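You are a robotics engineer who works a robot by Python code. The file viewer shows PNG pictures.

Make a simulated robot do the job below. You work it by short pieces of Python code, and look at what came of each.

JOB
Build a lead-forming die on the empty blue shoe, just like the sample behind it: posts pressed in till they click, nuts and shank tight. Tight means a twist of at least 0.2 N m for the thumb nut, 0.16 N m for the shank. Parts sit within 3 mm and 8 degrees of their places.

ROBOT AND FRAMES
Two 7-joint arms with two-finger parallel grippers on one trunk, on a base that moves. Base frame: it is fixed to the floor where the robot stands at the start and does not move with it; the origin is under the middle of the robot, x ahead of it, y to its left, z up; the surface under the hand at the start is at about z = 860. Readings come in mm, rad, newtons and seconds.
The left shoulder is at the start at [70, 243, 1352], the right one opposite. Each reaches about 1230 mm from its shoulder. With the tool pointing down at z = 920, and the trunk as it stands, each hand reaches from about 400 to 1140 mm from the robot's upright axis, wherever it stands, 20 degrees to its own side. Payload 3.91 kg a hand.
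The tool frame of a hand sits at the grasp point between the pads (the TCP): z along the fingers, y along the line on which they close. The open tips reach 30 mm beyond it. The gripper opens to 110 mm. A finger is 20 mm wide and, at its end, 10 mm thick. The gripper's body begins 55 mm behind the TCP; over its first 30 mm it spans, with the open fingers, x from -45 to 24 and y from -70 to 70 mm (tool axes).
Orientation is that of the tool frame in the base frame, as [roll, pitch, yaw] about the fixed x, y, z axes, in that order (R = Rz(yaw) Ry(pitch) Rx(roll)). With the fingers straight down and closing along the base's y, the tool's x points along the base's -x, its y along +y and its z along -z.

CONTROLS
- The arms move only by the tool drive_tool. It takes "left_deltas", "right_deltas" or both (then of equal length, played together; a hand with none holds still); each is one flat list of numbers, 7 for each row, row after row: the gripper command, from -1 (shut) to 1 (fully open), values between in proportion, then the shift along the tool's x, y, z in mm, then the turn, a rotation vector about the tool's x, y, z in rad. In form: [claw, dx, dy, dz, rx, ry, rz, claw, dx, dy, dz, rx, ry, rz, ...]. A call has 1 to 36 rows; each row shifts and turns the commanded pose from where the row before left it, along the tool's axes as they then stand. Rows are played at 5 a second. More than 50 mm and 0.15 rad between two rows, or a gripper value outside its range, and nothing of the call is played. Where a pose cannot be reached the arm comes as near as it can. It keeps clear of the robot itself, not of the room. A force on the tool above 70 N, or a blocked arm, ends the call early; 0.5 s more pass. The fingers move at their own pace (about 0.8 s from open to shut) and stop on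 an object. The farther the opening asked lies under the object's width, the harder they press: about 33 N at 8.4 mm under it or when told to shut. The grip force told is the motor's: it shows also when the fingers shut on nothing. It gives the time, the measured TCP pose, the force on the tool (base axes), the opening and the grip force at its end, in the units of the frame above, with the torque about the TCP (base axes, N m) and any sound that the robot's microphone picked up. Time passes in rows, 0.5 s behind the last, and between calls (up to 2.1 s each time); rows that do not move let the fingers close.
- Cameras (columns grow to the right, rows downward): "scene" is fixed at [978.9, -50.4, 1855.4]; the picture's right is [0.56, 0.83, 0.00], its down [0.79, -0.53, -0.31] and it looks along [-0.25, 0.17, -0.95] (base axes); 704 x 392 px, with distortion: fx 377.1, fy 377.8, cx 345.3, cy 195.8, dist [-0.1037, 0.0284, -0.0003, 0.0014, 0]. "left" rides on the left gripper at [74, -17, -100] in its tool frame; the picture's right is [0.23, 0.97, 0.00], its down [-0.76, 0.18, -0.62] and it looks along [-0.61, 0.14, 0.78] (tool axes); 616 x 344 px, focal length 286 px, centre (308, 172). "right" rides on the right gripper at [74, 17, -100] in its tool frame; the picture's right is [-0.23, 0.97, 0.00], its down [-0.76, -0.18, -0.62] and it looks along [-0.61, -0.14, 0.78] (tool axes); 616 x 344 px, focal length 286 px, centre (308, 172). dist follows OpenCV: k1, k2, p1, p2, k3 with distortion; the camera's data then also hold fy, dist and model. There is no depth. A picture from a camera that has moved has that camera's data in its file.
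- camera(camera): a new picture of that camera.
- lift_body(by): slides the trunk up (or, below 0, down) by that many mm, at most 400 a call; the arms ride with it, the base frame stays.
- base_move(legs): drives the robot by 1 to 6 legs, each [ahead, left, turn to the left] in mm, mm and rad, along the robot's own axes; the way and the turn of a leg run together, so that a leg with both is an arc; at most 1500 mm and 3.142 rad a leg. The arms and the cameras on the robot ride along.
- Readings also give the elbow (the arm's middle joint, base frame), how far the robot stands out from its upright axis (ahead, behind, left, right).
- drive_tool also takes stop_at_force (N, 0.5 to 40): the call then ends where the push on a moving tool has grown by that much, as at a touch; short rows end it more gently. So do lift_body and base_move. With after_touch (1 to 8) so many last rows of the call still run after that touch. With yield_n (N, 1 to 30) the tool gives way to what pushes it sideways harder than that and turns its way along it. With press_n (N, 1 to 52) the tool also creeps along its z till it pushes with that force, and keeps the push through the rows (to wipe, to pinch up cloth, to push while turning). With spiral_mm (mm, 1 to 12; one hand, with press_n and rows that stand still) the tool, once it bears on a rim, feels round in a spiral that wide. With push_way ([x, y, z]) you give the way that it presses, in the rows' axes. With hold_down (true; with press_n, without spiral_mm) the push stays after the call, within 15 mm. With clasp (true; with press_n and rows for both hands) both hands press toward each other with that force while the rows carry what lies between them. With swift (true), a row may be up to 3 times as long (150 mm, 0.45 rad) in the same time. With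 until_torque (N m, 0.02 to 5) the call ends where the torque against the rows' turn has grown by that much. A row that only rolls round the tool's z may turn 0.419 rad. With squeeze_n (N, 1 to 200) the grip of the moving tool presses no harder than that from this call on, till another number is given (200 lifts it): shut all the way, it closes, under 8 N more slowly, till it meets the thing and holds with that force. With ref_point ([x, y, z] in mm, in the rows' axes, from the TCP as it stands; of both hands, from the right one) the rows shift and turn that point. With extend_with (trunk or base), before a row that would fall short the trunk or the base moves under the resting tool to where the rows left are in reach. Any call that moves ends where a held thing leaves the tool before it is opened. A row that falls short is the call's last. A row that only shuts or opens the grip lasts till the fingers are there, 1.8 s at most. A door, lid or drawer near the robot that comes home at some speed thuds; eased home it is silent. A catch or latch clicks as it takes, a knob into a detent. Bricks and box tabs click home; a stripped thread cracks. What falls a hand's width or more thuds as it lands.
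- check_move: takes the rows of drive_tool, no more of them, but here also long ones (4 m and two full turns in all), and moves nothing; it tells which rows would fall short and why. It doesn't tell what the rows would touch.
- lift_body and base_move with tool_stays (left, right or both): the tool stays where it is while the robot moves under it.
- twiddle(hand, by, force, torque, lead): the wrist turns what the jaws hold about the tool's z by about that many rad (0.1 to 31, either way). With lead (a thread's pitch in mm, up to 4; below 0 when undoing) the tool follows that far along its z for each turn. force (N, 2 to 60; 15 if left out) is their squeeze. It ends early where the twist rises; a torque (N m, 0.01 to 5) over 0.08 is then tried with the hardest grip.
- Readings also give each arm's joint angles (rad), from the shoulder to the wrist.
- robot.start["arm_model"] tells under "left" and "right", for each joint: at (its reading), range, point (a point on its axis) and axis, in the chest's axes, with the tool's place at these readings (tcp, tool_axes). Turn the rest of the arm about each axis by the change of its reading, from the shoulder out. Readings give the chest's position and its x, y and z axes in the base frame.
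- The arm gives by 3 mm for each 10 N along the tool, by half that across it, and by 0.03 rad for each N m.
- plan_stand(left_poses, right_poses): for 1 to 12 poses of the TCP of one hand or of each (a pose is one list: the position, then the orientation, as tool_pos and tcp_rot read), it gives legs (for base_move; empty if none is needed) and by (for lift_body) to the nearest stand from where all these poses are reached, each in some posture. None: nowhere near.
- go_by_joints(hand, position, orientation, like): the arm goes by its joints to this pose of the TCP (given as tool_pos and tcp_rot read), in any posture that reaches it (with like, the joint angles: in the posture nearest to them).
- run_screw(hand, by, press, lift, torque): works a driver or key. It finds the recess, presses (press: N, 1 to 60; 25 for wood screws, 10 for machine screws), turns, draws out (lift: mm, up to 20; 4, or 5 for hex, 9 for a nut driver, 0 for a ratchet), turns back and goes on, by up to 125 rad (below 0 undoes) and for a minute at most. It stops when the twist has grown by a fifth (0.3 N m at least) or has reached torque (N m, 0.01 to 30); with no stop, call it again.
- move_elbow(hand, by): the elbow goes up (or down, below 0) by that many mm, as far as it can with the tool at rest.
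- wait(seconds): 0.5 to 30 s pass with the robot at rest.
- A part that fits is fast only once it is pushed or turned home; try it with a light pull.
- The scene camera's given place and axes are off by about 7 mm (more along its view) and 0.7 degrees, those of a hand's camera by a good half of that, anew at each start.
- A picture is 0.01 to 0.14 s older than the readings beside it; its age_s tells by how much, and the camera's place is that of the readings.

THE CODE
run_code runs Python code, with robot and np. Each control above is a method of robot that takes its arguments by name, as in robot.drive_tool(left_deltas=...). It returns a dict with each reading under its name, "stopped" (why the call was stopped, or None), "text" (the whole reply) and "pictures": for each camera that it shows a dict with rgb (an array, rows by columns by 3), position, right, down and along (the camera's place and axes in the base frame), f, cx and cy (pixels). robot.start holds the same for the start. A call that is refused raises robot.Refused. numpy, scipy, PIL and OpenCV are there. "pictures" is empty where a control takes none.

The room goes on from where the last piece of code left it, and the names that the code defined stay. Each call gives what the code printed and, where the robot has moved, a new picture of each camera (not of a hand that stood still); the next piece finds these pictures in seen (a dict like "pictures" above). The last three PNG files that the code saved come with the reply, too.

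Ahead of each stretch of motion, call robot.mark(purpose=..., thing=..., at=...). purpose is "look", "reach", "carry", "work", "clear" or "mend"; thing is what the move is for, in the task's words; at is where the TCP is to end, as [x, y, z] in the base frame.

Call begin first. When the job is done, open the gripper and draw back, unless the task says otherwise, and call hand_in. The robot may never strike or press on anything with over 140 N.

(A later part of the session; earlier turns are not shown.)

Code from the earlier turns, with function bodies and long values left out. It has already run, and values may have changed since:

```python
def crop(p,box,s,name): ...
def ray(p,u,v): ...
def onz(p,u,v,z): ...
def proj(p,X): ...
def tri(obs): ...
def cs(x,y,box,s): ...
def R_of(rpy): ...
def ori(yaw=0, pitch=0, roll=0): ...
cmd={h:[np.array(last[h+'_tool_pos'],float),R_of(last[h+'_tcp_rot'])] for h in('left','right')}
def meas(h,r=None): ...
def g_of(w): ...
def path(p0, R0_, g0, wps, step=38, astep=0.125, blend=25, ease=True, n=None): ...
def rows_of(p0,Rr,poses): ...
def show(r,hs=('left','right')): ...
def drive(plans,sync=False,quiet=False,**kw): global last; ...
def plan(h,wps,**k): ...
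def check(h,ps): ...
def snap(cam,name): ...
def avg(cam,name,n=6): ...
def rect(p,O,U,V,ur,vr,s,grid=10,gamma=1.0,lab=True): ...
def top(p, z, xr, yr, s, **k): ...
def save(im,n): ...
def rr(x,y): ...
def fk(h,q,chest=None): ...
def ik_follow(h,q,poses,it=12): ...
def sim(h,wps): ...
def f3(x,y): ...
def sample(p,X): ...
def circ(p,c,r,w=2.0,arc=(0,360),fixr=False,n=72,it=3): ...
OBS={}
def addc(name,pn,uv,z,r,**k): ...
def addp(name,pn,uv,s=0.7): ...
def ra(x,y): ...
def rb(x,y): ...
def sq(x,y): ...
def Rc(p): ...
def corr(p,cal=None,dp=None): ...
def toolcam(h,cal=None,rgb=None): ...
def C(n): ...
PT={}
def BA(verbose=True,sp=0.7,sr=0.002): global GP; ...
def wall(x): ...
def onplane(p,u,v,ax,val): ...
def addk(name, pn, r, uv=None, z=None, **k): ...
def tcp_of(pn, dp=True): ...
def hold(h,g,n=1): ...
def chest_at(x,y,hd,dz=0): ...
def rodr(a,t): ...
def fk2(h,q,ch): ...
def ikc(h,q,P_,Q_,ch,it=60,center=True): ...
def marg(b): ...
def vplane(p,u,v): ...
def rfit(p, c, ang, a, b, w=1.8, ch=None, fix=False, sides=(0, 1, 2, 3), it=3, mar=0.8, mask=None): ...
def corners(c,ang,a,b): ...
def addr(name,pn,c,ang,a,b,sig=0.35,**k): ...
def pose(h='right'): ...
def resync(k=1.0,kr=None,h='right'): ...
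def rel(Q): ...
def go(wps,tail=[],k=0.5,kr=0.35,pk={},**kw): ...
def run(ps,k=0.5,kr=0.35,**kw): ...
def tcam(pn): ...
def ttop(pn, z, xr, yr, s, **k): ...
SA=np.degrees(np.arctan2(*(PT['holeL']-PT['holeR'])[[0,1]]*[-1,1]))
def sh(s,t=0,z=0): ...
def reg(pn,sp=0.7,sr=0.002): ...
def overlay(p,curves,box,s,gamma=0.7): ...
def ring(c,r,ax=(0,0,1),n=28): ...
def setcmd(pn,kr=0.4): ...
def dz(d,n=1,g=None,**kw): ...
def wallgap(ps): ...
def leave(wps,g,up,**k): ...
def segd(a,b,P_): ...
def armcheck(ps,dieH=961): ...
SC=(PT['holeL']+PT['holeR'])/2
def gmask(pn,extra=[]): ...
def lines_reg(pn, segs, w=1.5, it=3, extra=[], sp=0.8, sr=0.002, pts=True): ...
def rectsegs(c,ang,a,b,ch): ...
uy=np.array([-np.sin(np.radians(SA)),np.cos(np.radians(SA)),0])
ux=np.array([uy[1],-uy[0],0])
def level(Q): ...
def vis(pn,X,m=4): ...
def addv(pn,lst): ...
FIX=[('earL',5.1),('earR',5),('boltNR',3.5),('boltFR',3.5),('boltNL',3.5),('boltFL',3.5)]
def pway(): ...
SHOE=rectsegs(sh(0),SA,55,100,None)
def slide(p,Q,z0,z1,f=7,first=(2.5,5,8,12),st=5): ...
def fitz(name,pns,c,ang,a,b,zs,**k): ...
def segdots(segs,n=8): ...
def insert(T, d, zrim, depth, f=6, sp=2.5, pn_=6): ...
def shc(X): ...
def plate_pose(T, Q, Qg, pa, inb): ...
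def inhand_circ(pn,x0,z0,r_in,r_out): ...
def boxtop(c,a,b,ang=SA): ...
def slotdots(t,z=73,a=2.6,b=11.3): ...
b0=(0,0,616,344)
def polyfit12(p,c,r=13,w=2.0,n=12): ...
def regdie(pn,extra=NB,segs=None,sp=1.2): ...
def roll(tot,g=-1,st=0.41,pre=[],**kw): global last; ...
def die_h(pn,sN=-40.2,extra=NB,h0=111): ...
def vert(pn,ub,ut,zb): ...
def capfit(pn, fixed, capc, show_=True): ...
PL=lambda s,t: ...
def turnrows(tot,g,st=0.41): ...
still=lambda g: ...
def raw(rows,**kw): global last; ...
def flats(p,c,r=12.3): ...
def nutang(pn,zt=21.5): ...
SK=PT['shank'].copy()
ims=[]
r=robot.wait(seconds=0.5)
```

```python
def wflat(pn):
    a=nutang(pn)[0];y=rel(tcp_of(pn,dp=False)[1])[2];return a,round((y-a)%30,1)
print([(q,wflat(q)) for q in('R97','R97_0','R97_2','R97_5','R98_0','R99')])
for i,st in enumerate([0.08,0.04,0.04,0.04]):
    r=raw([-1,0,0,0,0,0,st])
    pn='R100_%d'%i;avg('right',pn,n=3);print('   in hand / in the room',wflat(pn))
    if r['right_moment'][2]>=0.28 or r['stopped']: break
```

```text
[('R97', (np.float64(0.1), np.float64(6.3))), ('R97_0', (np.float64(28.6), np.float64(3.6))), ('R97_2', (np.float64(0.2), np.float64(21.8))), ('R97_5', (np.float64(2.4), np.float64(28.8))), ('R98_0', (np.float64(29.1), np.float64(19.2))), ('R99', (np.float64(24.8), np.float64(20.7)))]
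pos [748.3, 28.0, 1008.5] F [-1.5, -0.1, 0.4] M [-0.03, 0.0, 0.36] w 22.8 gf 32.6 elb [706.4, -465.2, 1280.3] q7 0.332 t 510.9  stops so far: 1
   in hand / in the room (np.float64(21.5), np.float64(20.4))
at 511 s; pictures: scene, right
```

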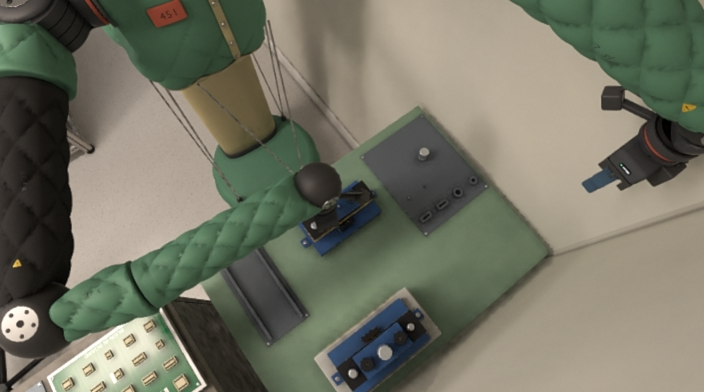

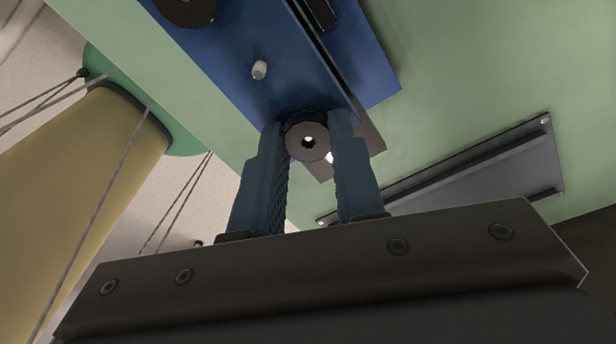

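```python
SK=np.array([724.8,361.2,905.4]);QN=ori(-23.8)
pre=SK+[0,0,14+36]
o,ps=leave([(np.array([735,215,1030.]),ori(-62),g_of(42)),(pre+[1,-30,40],ori(-30),g_of(42)),(pre,QN,g_of(42))],g_of(34),32,step=40,blend=11,astep=0.135)
print('wall',wallgap(ps),[p.round(0) for p,q,g in ps]);check('right',o+ps);armcheck(ps)
robot.mark(purpose='clear',thing='first thumb nut',at=[float(v) for v in ps[0][0]])
run(o,k=0,kr=0)
robot.mark(purpose='reach',thing='shank',at=[float(v) for v in pre])
r=run(ps,k=0.5)
pn='R101';p=avg('right',pn);addv(pn,FIX);T,Q=reg(pn,sp=1) if any(k[1]==pn for k in OBS) else tcp_of(pn)
p=C(pn)
c1=circ(p,SK-[0,0,1.2],12.7,w=1.4);c2=circ(p,SK,11.3,w=0.9);print(c1,c2,flats(p,SK-[0,0,1.2],12.6))
save(overlay(p,[ring(c1[0],c1[1]),ring(c2[0],c2[1]),ring(c1[0]*[1,1,0]+[0,0,862.6],12.8)],(220,40,400,200),6),'a.png')
```

```text
wall 51.16317530345418 [array([ 747.,   29., 1029.]), array([ 746.,   51., 1039.]), array([ 744.,   81., 1037.]), array([ 742.,  111., 1036.]), array([ 740.,  141., 1034.]), array([ 738.,  170., 1032.]), array([ 736.,  200., 1031.]), array([ 734.,  229., 1026.]), array([ 732.,  256., 1018.]), array([ 730.,  283., 1010.]), array([ 728.,  310., 1002.]), array([726., 336., 989.]), array([725., 353., 966.]), array([725., 361., 955.])]
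15 rows: every row is in reach
axis gap to cabinet/die [265. 227.] end elbow [ 738. -128. 1254.] q [ 1.39 -0.15 -1.79  1.5  -1.74  1.37 -1.05]
TCP [ 747.15   28.74 1008.06] rot [-3.6000e-01  4.0000e-02 -1.0877e+02] err [-0.01 -0.67  0.19] [ 0.16  0.11 -0.63]
right pos [ 747.6   28.7 1008.7] rel.rot [  -0.38    0.11 -108.67] F [0.4, 0.4, 0.2] M [0.04, 0.03, 0.0] w 34.2 gf 0.0 elb [707.7, -464.5, 1276.8] q [1.424, 0.492, -1.719, 2.056, -1.794, 1.438, 0.344]
t 511.8 chest [164.8, -0.9, 1355.0] stopped: None | right joints allow a turn about the tool's z of: [2.793, -3.316] / stops so far: 1
TCP [727.9  361.97 956.17] rot [  0.24   0.05 -24.65] err [3.1  0.77 0.77] [ 0.24 -0.05 -0.85]
right pos [727.5 362.1 956. ] rel.rot [  0.15   0.   -24.56] F [0.3, -0.6, -0.3] M [0.03, 0.03, 0.01] w 42.3 gf 0.0 elb [741.4, -132.1, 1257.4] q [1.398, -0.141, -1.785, 1.522, -1.747, 1.372, -1.012]
t 515.1 chest [163.9, 3.0, 1356.1] stopped: None | right joints allow a turn about the tool's z of: [4.363, -1.92] / stops so far: 1
skip boltNR [630.1 221.4 863.3] 2.75 0.33
reg R101 2 dp [ 0.41 -0.02  0.01] [-0.05  0.02  0.08] rms 0.07 TCP [728.31 361.95 956.18] [  0.19   0.04 -24.57]
(array([725.4534635 , 360.53053073, 904.2       ]), np.float64(12.546421379771168), 0.23970746172010265) (array([725.08358957, 361.06536481, 905.4       ]), np.float64(12.351265176682075), 0.21545520729507683) (np.float64(6.2), np.float64(0.049))
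at 515 s; pictures: scene, right, a.png
```

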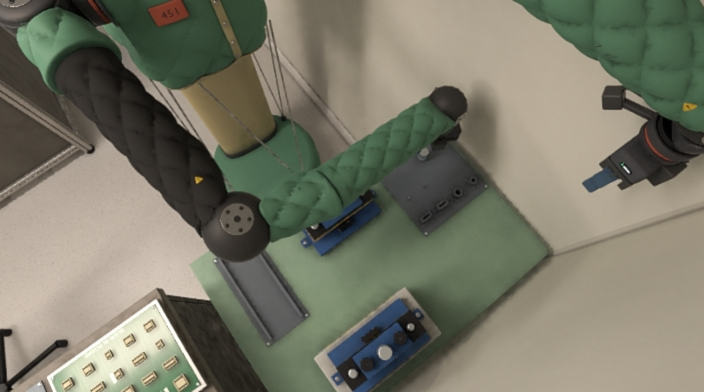

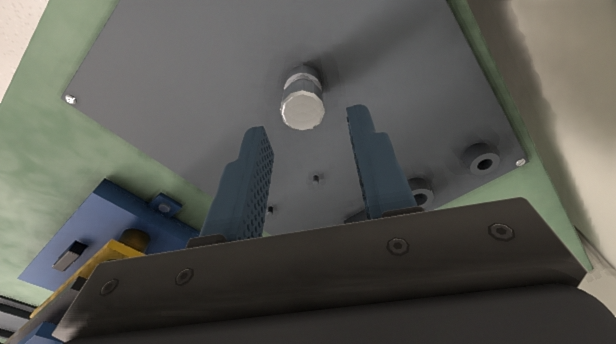

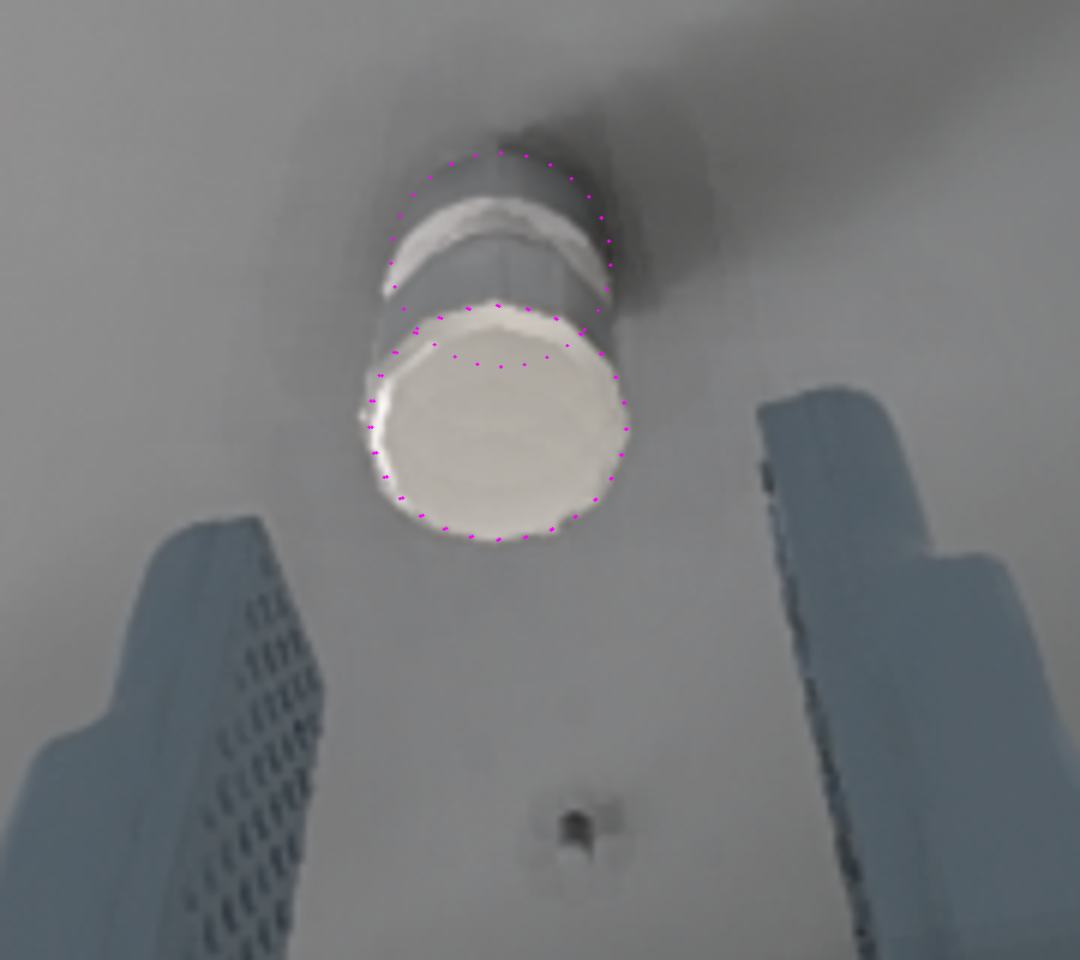

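```python
c=np.array([725.0,361.1,905.4])
cmd['right'][0]=0.3*cmd['right'][0]+0.7*T
tg=c+[0,0,14.3]
robot.mark(purpose='reach',thing='shank',at=[float(v) for v in tg])
r=go([(tg+[0,0,18],QN,g_of(38)),(tg,QN,g_of(36))],tail=[-1],pk=dict(step=20,blend=6),k=0.5)
pn='R102';p=avg('right',pn);addv(pn,FIX);T,Q=reg(pn,sp=1) if any(k[1]==pn for k in OBS) else tcp_of(pn)
tc=tcam(pn);zt=T[2]-905.4
print(zt,Q.inv().apply(c-T).round(2));h=circ(tc,[0,0,zt],12.4,w=1.6);print(h)
save(overlay(tc,[ring(h[0],h[1]),ring(h[0]+[0,0,42.8],12.8)],(240,70,380,200),7),'b.png')
```

```text
TCP [726.87 359.25 920.75] rot [  0.27   0.06 -24.06] err [ 1.87 -1.85  1.05] [ 0.27 -0.05 -0.26]
right pos [726.3 361.  920.2] rel.rot [  0.32   0.17 -24.04] F [0.3, -0.4, -0.1] M [0.02, -0.01, 0.01] w 25.0 gf 33.4 elb [735.9, -128.2, 1238.9] q [1.363, -0.145, -1.819, 1.499, -1.777, 1.337, -1.028]
t 517.3 chest [163.7, 3.0, 1356.1] stopped: None | right joints allow a turn about the tool's z of: [4.363, -1.92] / stops so far: 1
skip earL [738.6 179.3 865.9] 5.07 0.36
skip boltNR [631.3 220.2 863.3] 2.89 0.4
reg R102 1 dp [-0.55  1.2  -0.47] [0.   0.02 0.04] rms 0.05 TCP [726.33 360.45 920.27] [  0.26   0.08 -24.01]
14.873418429819935 [ 1.460e+00 -1.000e-02  1.488e+01]
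(array([ 0.21627822, -0.30522284, 14.87341843]), np.float64(12.49986122722869), 0.4547865408888837)
at 517 s; pictures: scene, right, b.png
```

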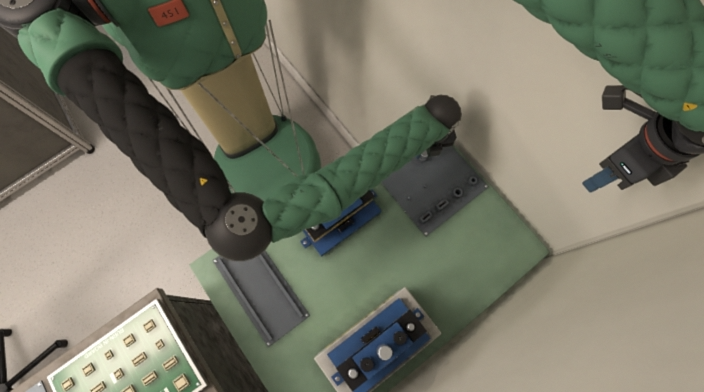

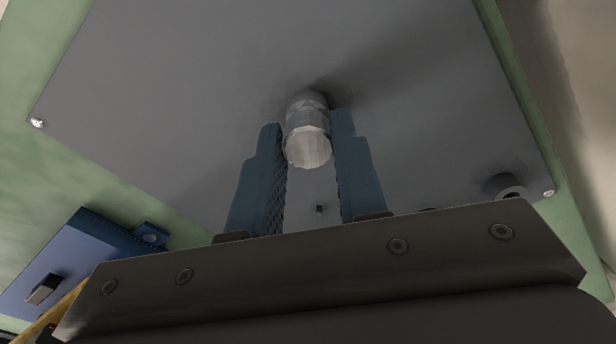

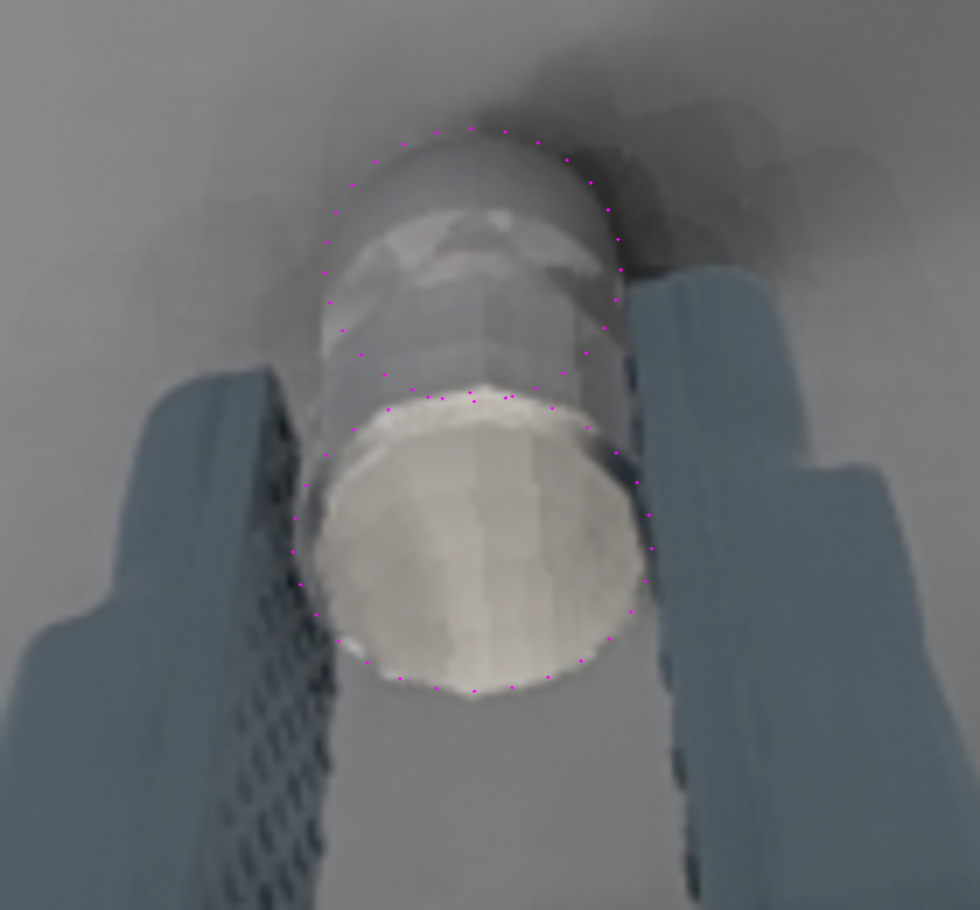

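```python
ins=np.array([0.3,-0.3,57.5]);QS=ori(64)
STC=sh(0.3,-0.3,103.5)
tgt=STC+[0,0,8.5]-QS.apply(ins);print(tgt)
p0=cmd['right'][0]
ps=plan('right',[(p0+[0,0,30],None),(p0+[6,-85,142],ori(10)),(tgt+[-1,20,13],ori(58)),(tgt,QS)],step=38,blend=22,astep=0.138)
print('wall',wallgap(ps),[p.round(0) for p,q,g in ps]);check('right',ps);armcheck(ps)
robot.mark(purpose='carry',thing='shank',at=[float(v) for v in tgt])
r=run(ps,k=0.5)
pn='R103';p=avg('right',pn);T,Q=tcp_of(pn);p=C(pn)
crop(p,(0,0,616,344),2.2,'a.png')
```

```text
[ 744.91646052   69.79285556 1047.73331937]
wall 52.538560635859085 [array([726., 360., 940.]), array([727., 347., 968.]), array([728., 328., 992.]), array([ 730.,  310., 1017.]), array([ 731.,  291., 1041.]), array([ 732.,  269., 1059.]), array([ 734.,  242., 1062.]), array([ 736.,  213., 1062.]), array([ 738.,  184., 1061.]), array([ 740.,  156., 1061.]), array([ 742.,  127., 1061.]), array([ 743.,   98., 1061.]), array([ 744.,   78., 1053.]), array([ 745.,   70., 1048.])]
14 rows: every row is in reach
axis gap to cabinet/die [320. 212.] end elbow [ 730. -422. 1348.] q [ 1.57  0.41 -1.8   2.01 -1.68  1.36 -2.64]
TCP [ 745.75   70.54 1048.63] rot [-0.12 -0.07 63.54] err [0.83 0.75 0.89] [ 0.01 -0.14 -0.46]
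right pos [ 745.9   69.  1049.3] rel.rot [-3.000e-02 -1.100e-01  6.357e+01] F [0.3, -1.0, -0.6] M [0.0, 0.03, 0.0] w 25.0 gf 33.1 elb [732.2, -419.7, 1346.8] q [1.566, 0.401, -1.789, 2.037, -1.688, 1.377, -2.602]
t 521.1 chest [165.5, -0.5, 1355.0] stopped: None | right joints allow a turn about the tool's z of: [5.76, -0.349] / stops so far: 1
at 521 s; pictures: scene, right, a.png
```

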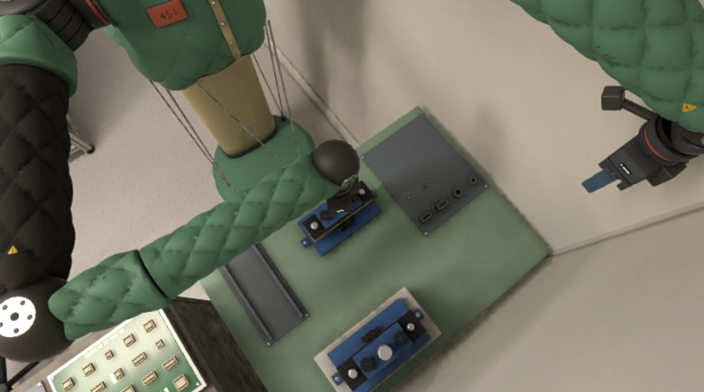

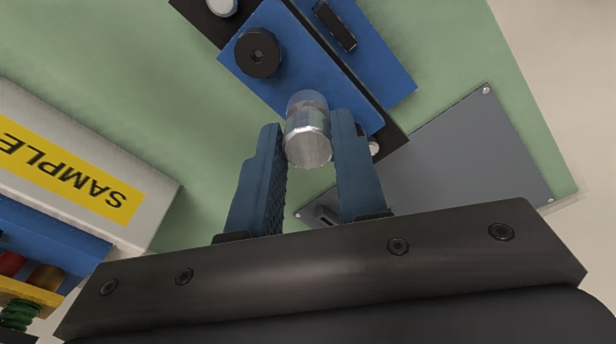

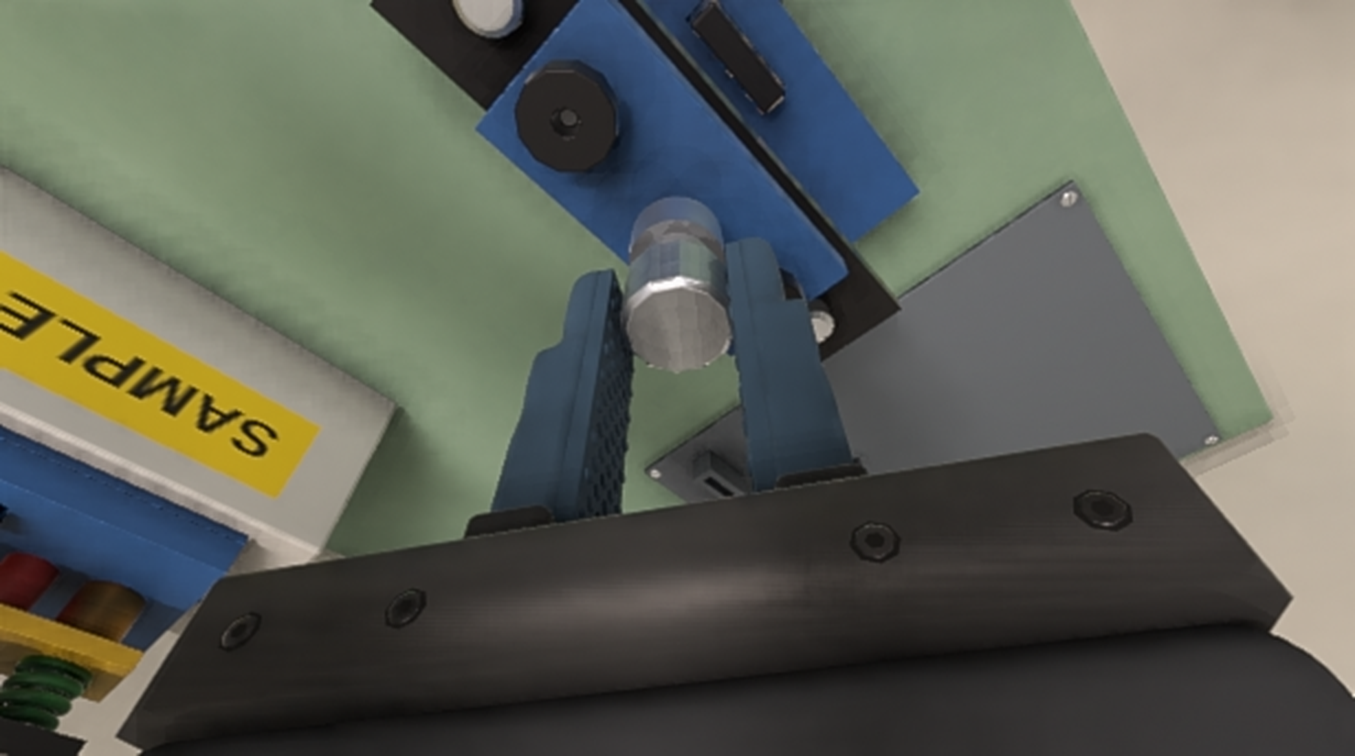

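```python
pn='R103';SKB=[((-13,14),(-13,13),(14,58))]
addv(pn,[('boltNR',3.5),('boltFR',3.5),('boltNL',3.5)]);addp('shoeNL',pn,cs(919,192,b0,2.2),0.6)
T,Q=lines_reg(pn,[SHOE[1]],sp=1.2,w=2.5,extra=SKB);p=C(pn)
print('res',[(k[0],(proj(p,PT[k[0]])[0]-OBS[k][0]).round(2)) for k in OBS if k[1]==pn])
c,ang,a,b,e=rfit(p,sh(0,-0.3,92.2),SA,25,54.7,w=1.6,fix=True,mask=gmask(pn,SKB));print('cap',shc(c),round(ang,2),e)
print('corners',[shc(onz(p,*cs(*uv,b0,2.2),SC[2]+92.2)) for uv in((475,128),(849,273))])
print('right nut',shc(circ(p,sh(-40,0.2,108),3.2,w=1.3)[0]),shc(circ(p,sh(-40,0.2,108),12.4,w=1.3)[0]))
tc=tcam(pn);h=circ(tc,[0.3,-0.3,57.5],12.5,w=1.3,arc=(-65,85),fixr=True);print('base ring',h)
print('shank',shc(T+Q.apply(ins)))
save(overlay(p,boxtop(c,25,54.7,ang)+[ring(STC,2.2),ring(T+Q.apply(ins),12.5)],(200,0,420,180),6,gamma=0.6),'a.png')
q='R96';print('R96 stud',shc(onz(C(q),*cs(814,398,(150,0),3.5),SC[2]+103.5)),'nuts',shc(circ(C(q),sh(-40,0.5,108),12.4,w=1.6)[0]),shc(circ(C(q),sh(40,0.5,108),12.4,w=1.6)[0]))
q='R95_0';save(overlay(C(q),[ring(STC,2.2),ring(sh(-40,0.2,108),12.4),ring(sh(39.8,0.1,108),12.4)],(140,90,340,210),6,gamma=0.6),'b.png')
```

```text
lreg R103 33 4 dp [-0.04  0.01  0.05] [ 0.03 -0.02 -0.03] edge rms mm 0.14 TCP [ 745.71   70.54 1048.67] [-0.12 -0.11 63.51]
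res [('boltNR', array([-0.43, -0.17])), ('boltFR', array([0.06, 0.08])), ('boltNL', array([-0.  ,  0.18])), ('shoeNL', array([ 0.47, -0.05]))]
cap [ 0.13 -0.32 92.2 ] 3.55 1.3092452953693812
corners [array([-54.32,  24.94,  92.2 ]), array([ 55.43, -24.16,  92.2 ])]
right nut [-39.41   0.7  108.  ] [-39.31   0.53 108.  ]
base ring (array([-0.07408576, -0.26100665, 57.5       ]), 12.5, 0.09035051119449608)
shank [  1.03   0.7  112.94]
R96 stud [6.000e-02 1.040e+00 1.035e+02] nuts [-39.62   0.99 108.  ] [ 39.68   0.86 108.  ]
at 521 s; pictures: a.png, b.png
```

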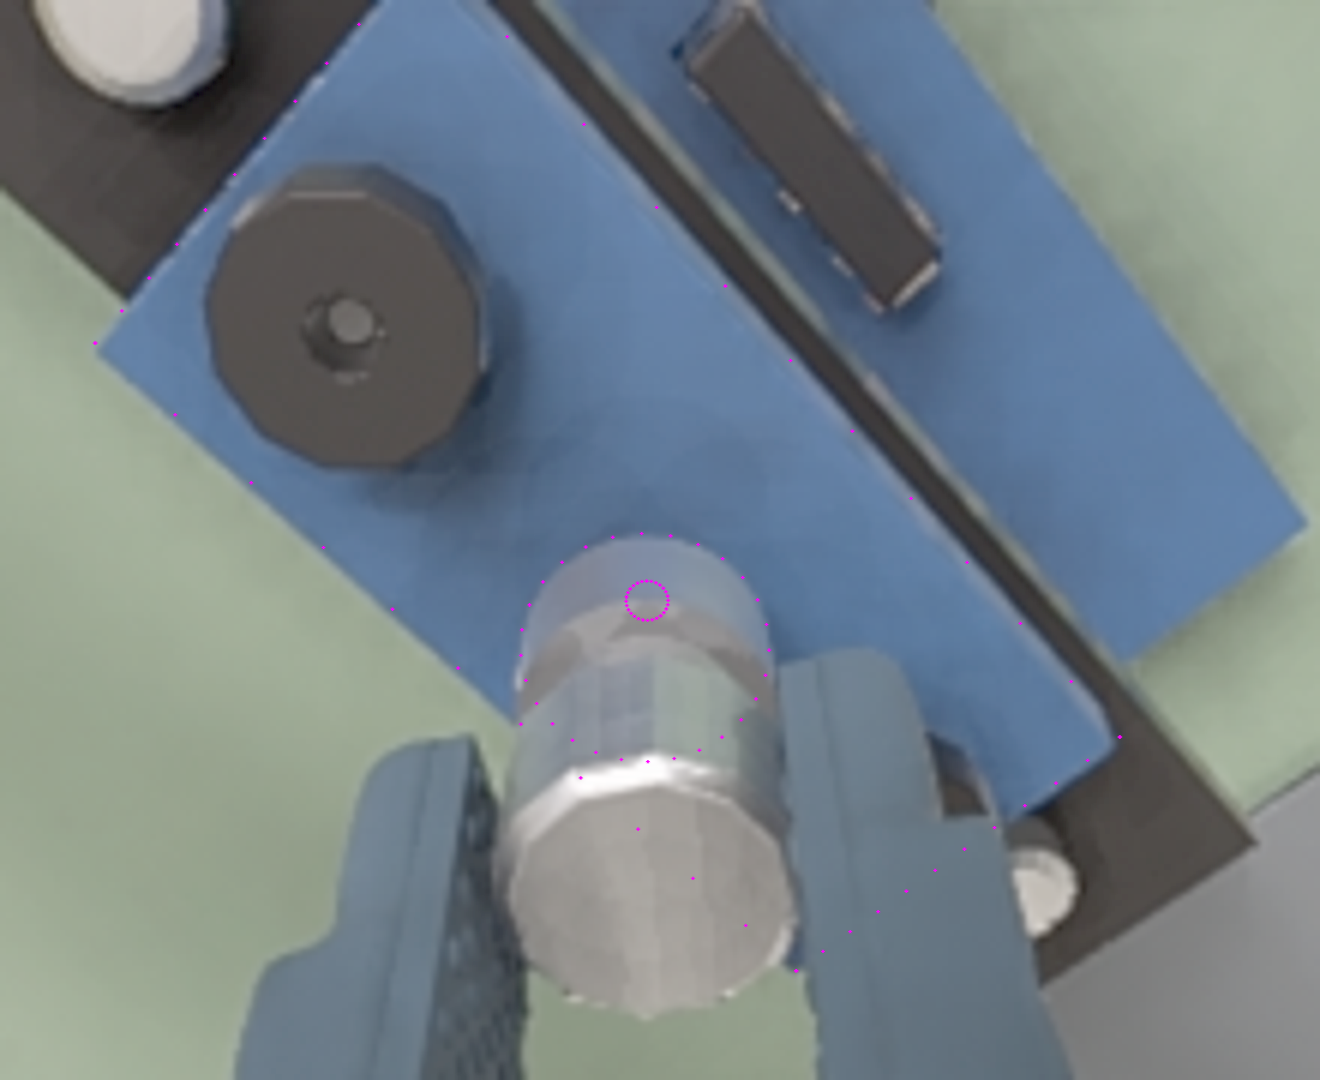

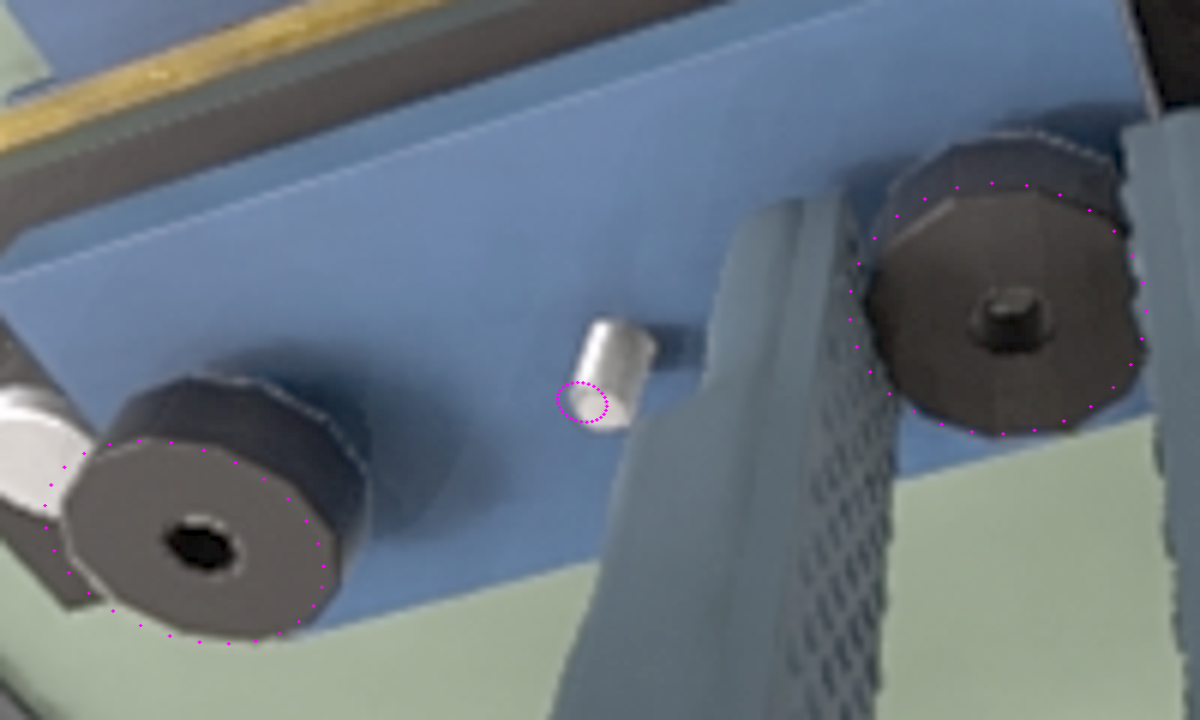

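```python
ins=np.array([0.1,-0.28,57.5]);cur=shc(T+Q.apply(ins))
d=0.8*((0.5-cur[0])*uy+(0.3-cur[1])*ux);print(cur,d)
cmd['right'][0]=T.copy();Qc=cmd['right'][1]
robot.mark(purpose='carry',thing='shank',at=[float(T[0]+d[0]),float(T[1]+d[1]),1033.0])
r=slide(T+d,Qc,T[2],1029,f=4.5,first=(3,6,8.5),st=2)
def regS(pn):
    addv(pn,[('boltNR',3.5),('boltFR',3.5),('boltNL',3.5)]);T,Q=lines_reg(pn,[SHOE[1]],sp=1.2,w=2.5,extra=SKB);p=C(pn)
    print('shank',shc(T+Q.apply(ins)),'right nut',shc(circ(p,sh(-39.5,0.5,108),12.4,w=1.5)[0]),'ring',circ(tcam(pn),[0.3,-0.3,57.5],12.5,w=1.3,arc=(-65,85),fixr=True)[0].round(2));return T,Q
pn='R104';p=avg('right',pn);T,Q=regS(pn);crop(C(pn),(200,0,420,180),5.5,'a.png')
```

```text
[  1.21   0.78 112.94] [-0.34571769 -0.59208047 -0.        ]
TCP [ 744.14   69.49 1038.85] rot [-4.000e-02 -1.100e-01  6.347e+01] err [-1.22 -0.46  9.85] [ 0.07 -0.04 -0.37]
right pos [ 744.2   69.8 1039.1] rel.rot [-0.15 -0.11 63.46] F [1.1, -0.9, -0.9] M [0.0, -0.07, -0.01] w 25.0 gf 33.0 elb [735.1, -420.7, 1345.8] q [1.569, 0.398, -1.812, 2.035, -1.696, 1.356, -2.597]
t 522.8 chest [163.9, -0.0, 1356.2] stopped: stopped in row 6 (right hand): the force on the tool changed by as much as was asked; the commanded pose now lies on the row's line, as far along as the tool got | right joints allow a turn about the tool's z of: [5.76, -0.349] / stops so far: 1 / stopped in row 6 (right hand): the force on the tool changed by as much as was asked; the commanded pose now lies on the row's line, as far along as the tool got
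lreg R104 34 2 dp [ 0.61 -0.09  0.08] [ 0.03 -0.01 -0.05] edge rms mm 0.14 TCP [ 744.75   69.4  1038.93] [-4.000e-02 -1.400e-01  6.342e+01]
shank [  0.21  -0.3  103.2 ] right nut [-39.97   0.4  108.  ] ring [-0.08 -0.28 57.5 ]
at 523 s; pictures: scene, right, a.png
```

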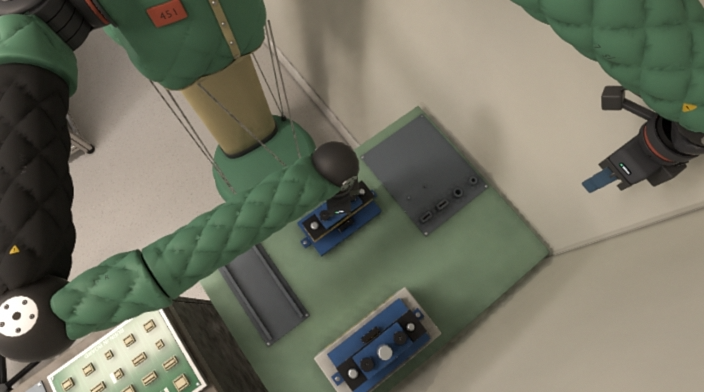

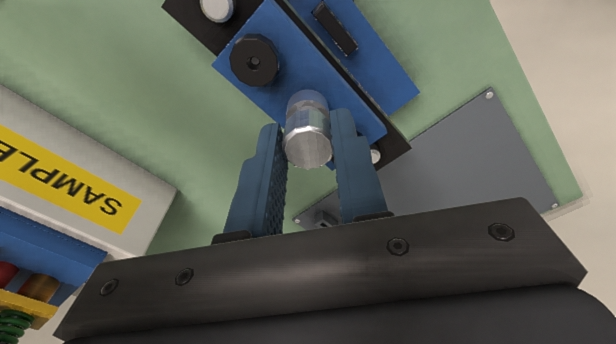

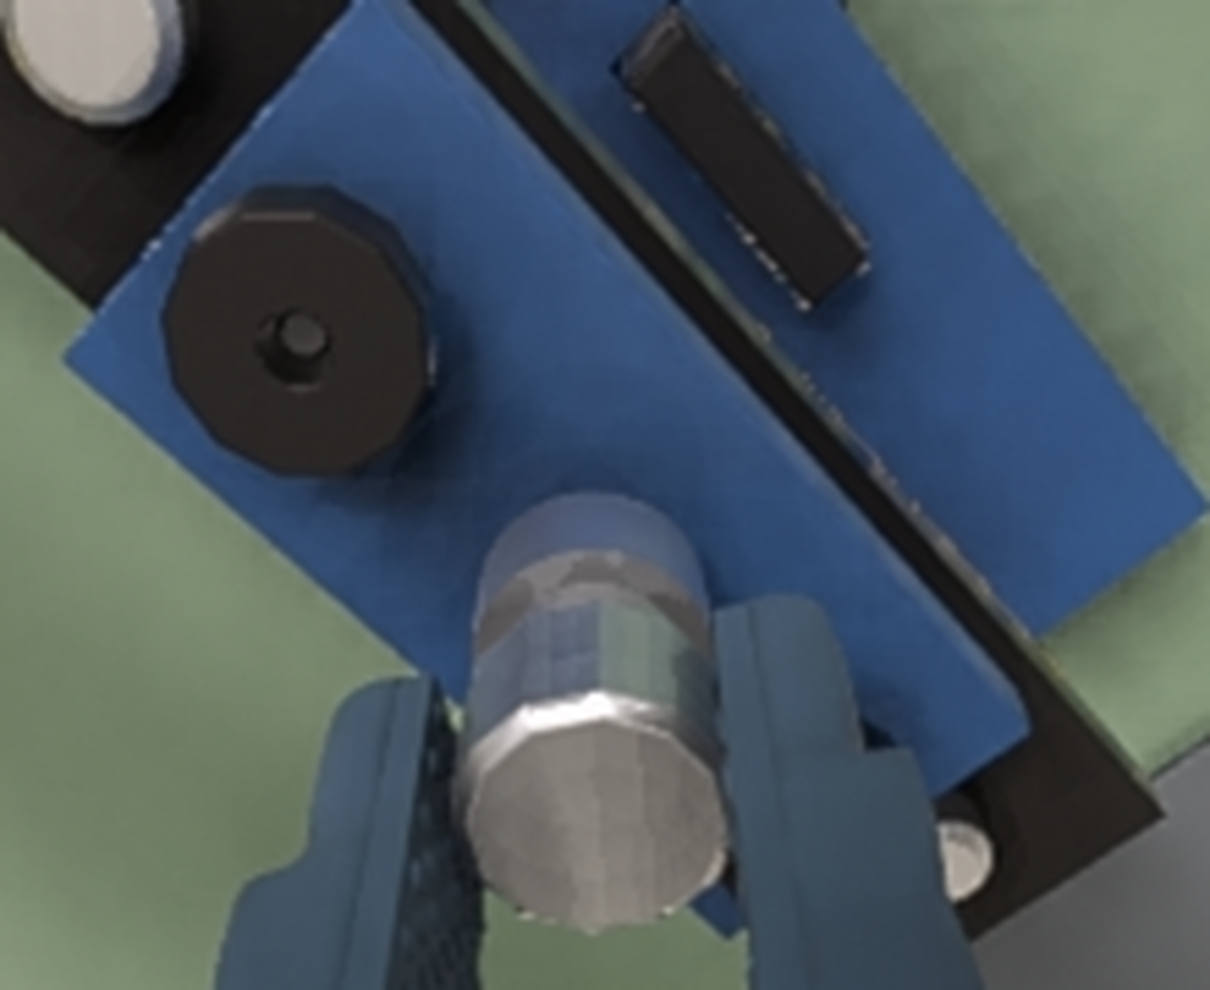

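```python
p0,Qc=cmd['right'];d=0.6*ux-0.3*uy
robot.mark(purpose='carry',thing='shank',at=[float(p0[0]+d[0]),float(p0[1]+d[1]),1033.0])
ps=[(p0+d+[0,0,-z],Qc,-1) for z in (0.3,1.8,3.5,5,6.5,8,9.5)]
r=run(ps,k=0,kr=0,stop_at_force=6)
pn='R105';p=avg('right',pn);T,Q=regS(pn)
```

```text
TCP [ 744.79   68.2  1032.16] rot [ 0.38  0.1  63.59] err [ 0.03 -1.03  2.81] [0.   0.47 0.13]
right pos [ 746.1   70.2 1032. ] rel.rot [ 0.26  0.11 63.57] F [0.9, -0.7, -1.8] M [-0.04, 0.07, 0.02] w 25.0 gf 33.1 elb [732.6, -416.3, 1342.7] q [1.56, 0.396, -1.815, 2.028, -1.696, 1.353, -2.604]
t 524.9 chest [164.2, -0.1, 1356.1] stopped: stopped in row 7 (right hand): the force on the tool changed by as much as was asked; the commanded pose now lies on the row's line, as far along as the tool got | right joints allow a turn about the tool's z of: [5.76, -0.349] / stops so far: 1 / stopped in row 7 (right hand): the force on the tool changed by as much as was asked; the commanded pose now lies on the row's line, as far along as the tool got
lreg R105 35 2 dp [ 1.08  0.92 -0.01] [ 0.02 -0.02 -0.13] edge rms mm 0.11 TCP [ 745.86   69.12 1032.16] [ 0.37  0.07 63.46]
shank [-0.13  0.32 96.42] right nut [-39.85  -0.14 108.  ] ring [-0.1  -0.23 57.5 ]
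at 525 s; pictures: scene, right
```

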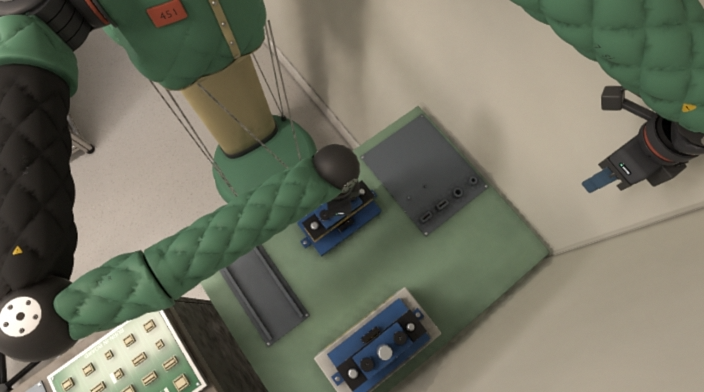

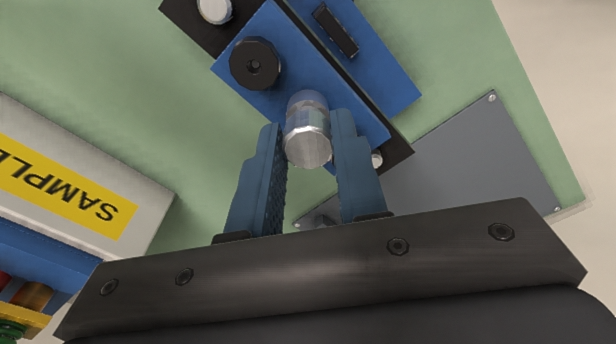

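```python
robot.mark(purpose='work',thing='shank',at=[745.6,69.4,1030.5])
r=raw([-1,0,0,2.0,0,0,0]+turnrows(3.9,-1),until_torque=0.12)
pn='R106';p=avg('right',pn);T,Q=tcp_of(pn);print(T,rel(Q),circ(tcam(pn),[0.3,-0.3,57.5],12.5,w=1.3,arc=(-65,85),fixr=True)[0].round(2))
```

```text
pos [745.4, 69.1, 1033.0] F [1.2, -2.2, 2.6] M [0.0, -0.01, 0.04] w 25.0 gf 32.7 elb [715.5, -428.3, 1247.7] q7 1.262 t 527.6  stops so far: 1
[ 744.82860963   69.07356852 1032.40757994] [ 2.8000e-01  1.0000e-02 -1.5988e+02] [-0.14 -0.13 57.5 ]
at 528 s; pictures: scene, right
```

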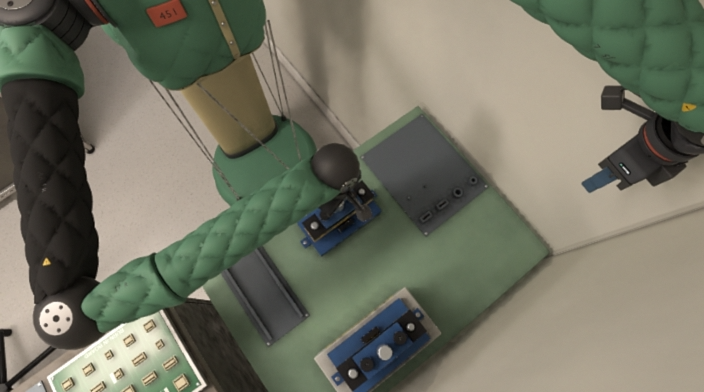

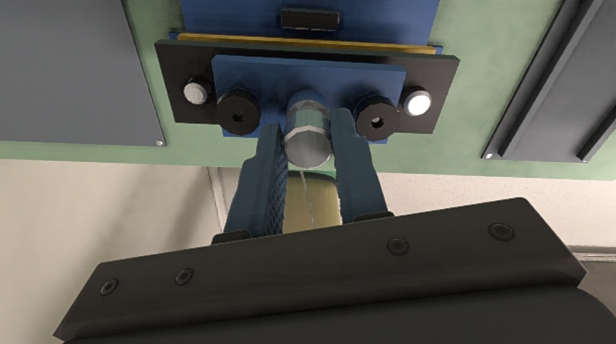

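```python
GO,GS=g_of(33.5),g_of(22.2)
robot.mark(purpose='work',thing='shank',at=[745.4,69.4,1028.5])
r=raw(still(GO))
r=robot.move_elbow(hand='right',by=110);last=r;resync();print(r['right_elbow'],r['right_tool_pos'],r['right_joint angles'][6])
done=3.9
for i in range(4):
    q7=last['right_joint angles'][6];back=min(4.7,q7+2.55)
    r=raw([GO,0,0,0.0 if i==0 else 0.7,0,0,0]+turnrows(-back,GO)+still(GO)+still(GS))
    if r['stopped']: break
    r=raw(turnrows(4.7,GS,st=0.41 if i<3 else 0.33),until_torque=0.09);done+=4.7
    if r['stopped'] or r['right_elbow'][2]<1260: break
pn='R107';p=avg('right',pn);T,Q=tcp_of(pn);print(done,T,rel(Q));crop(C(pn),(130,0,510,230),3.5,'b.png')
```

```text
pos [745.7, 69.3, 1032.3] F [0.0, -0.3, -0.4] M [0.02, 0.01, 0.01] w 33.9 gf 0.1 elb [715.4, -427.4, 1247.4] q7 1.262 t 528.5  stops so far: 1
[733.4, -410.4, 1359.2] [744.2, 70.4, 1032.4] 1.302
pos [745.2, 69.4, 1031.2] F [0.9, -0.3, 0.0] M [0.01, 0.06, 0.05] w 25.5 gf 11.6 elb [735.4, -396.7, 1404.2] q7 -2.543 t 532.8  stops so far: 1
pos [744.5, 67.9, 1029.1] F [2.6, -1.9, -0.4] M [-0.01, -0.06, 0.05] w 25.5 gf 11.7 elb [733.0, -416.5, 1346.0] q7 2.154 t 535.8  stops so far: 1
pos [744.7, 69.8, 1030.2] F [1.3, -3.8, 0.4] M [-0.03, -0.02, -0.01] w 25.5 gf 13.5 elb [739.3, -394.4, 1405.0] q7 -2.543 t 539.9  stops so far: 1
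pos [743.6, 68.8, 1029.2] F [2.5, -0.2, -0.2] M [0.01, -0.1, 0.03] w 25.5 gf 12.7 elb [734.3, -419.4, 1349.7] q7 2.152 t 542.9  stops so far: 1
pos [745.1, 69.7, 1028.4] F [0.5, -1.0, 0.5] M [0.03, 0.02, 0.02] w 25.5 gf 10.4 elb [737.9, -400.8, 1405.3] q7 -2.539 t 546.8  stops so far: 1
pos [746.1, 68.5, 1028.0] F [3.6, -0.5, 1.0] M [-0.03, -0.1, 0.03] w 25.5 gf 12.8 elb [735.8, -415.3, 1345.4] q7 2.152 t 549.8  stops so far: 1
pos [746.5, 68.6, 1027.5] F [-0.4, 2.1, 0.0] M [0.01, -0.03, 0.01] w 25.4 gf 13.2 elb [738.3, -395.2, 1409.2] q7 -2.541 t 554.1  stops so far: 1
pos [745.7, 69.4, 1027.2] F [2.5, -0.5, -0.8] M [-0.03, -0.06, 0.0] w 25.5 gf 12.7 elb [731.6, -415.5, 1345.1] q7 2.15 t 557.5  stops so far: 1
22.7 [ 745.84483093   68.18878324 1027.00921987] [2.0000e-01 1.0000e-01 1.5147e+02]
at 557 s; pictures: scene, right, b.png
```

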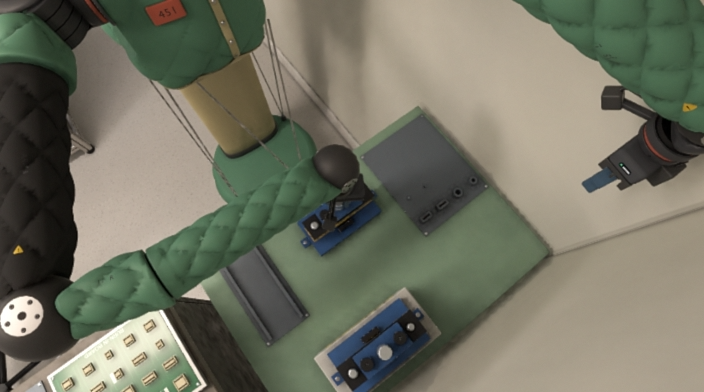

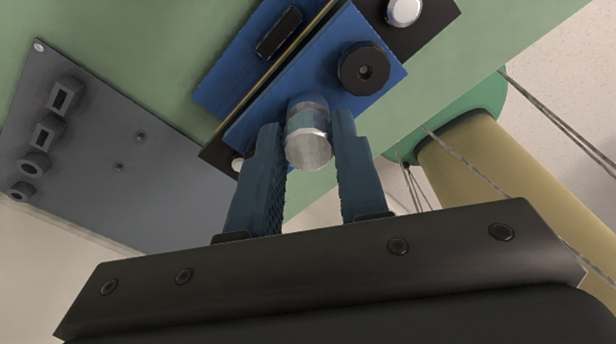

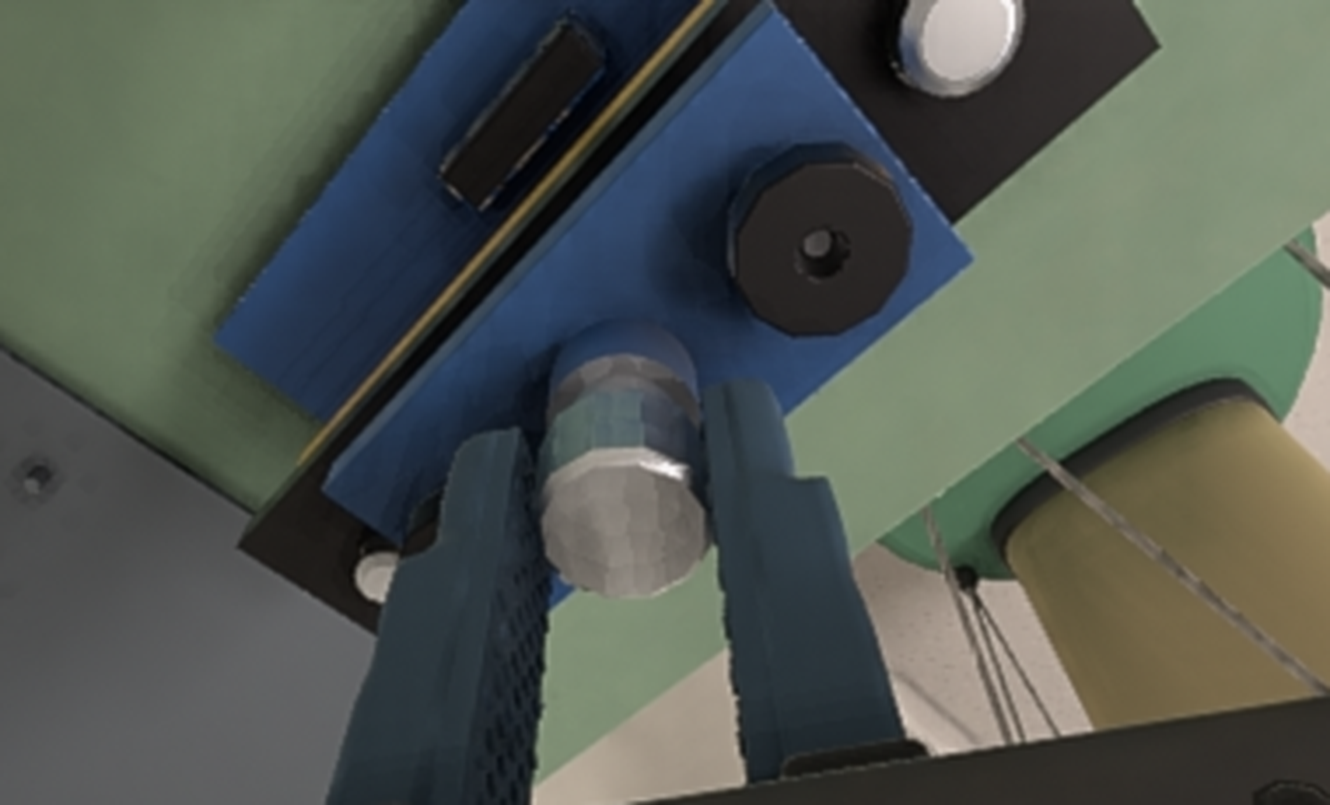

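```python
for i in range(2):
    r=raw([GO,0,0,0.0,0,0,0]+turnrows(-4.7,GO)+still(GO)+still(GS))
    if r['stopped']: break
    r=raw(turnrows(4.7,GS,st=0.26),until_torque=0.09);done+=4.7
    if r['stopped'] or r['right_elbow'][2]<1260: break
pn='R108';p=avg('right',pn);T,Q=tcp_of(pn);print(done,T,rel(Q));crop(C(pn),(130,0,510,230),3.5,'b.png')
```

```text
pos [745.6, 69.4, 1027.6] F [0.9, 0.1, 0.7] M [0.02, 0.01, 0.01] w 25.5 gf 9.8 elb [736.5, -397.0, 1408.2] q7 -2.543 t 561.6  stops so far: 1
pos [745.9, 69.3, 1028.5] F [1.2, 1.5, 1.1] M [0.13, -0.05, 0.0] w 25.3 gf 12.2 elb [737.8, -407.1, 1385.6] q7 -0.419 t 564.0 stopped in row 10 (right hand): the torque grew by the amount asked; the commanded pose is now the measured one stops so far: 1
27.4 [ 745.31625172   69.98658363 1028.64182948] [-1.000e-02 -3.000e-02 -6.085e+01]
at 564 s; pictures: scene, right, b.png
```

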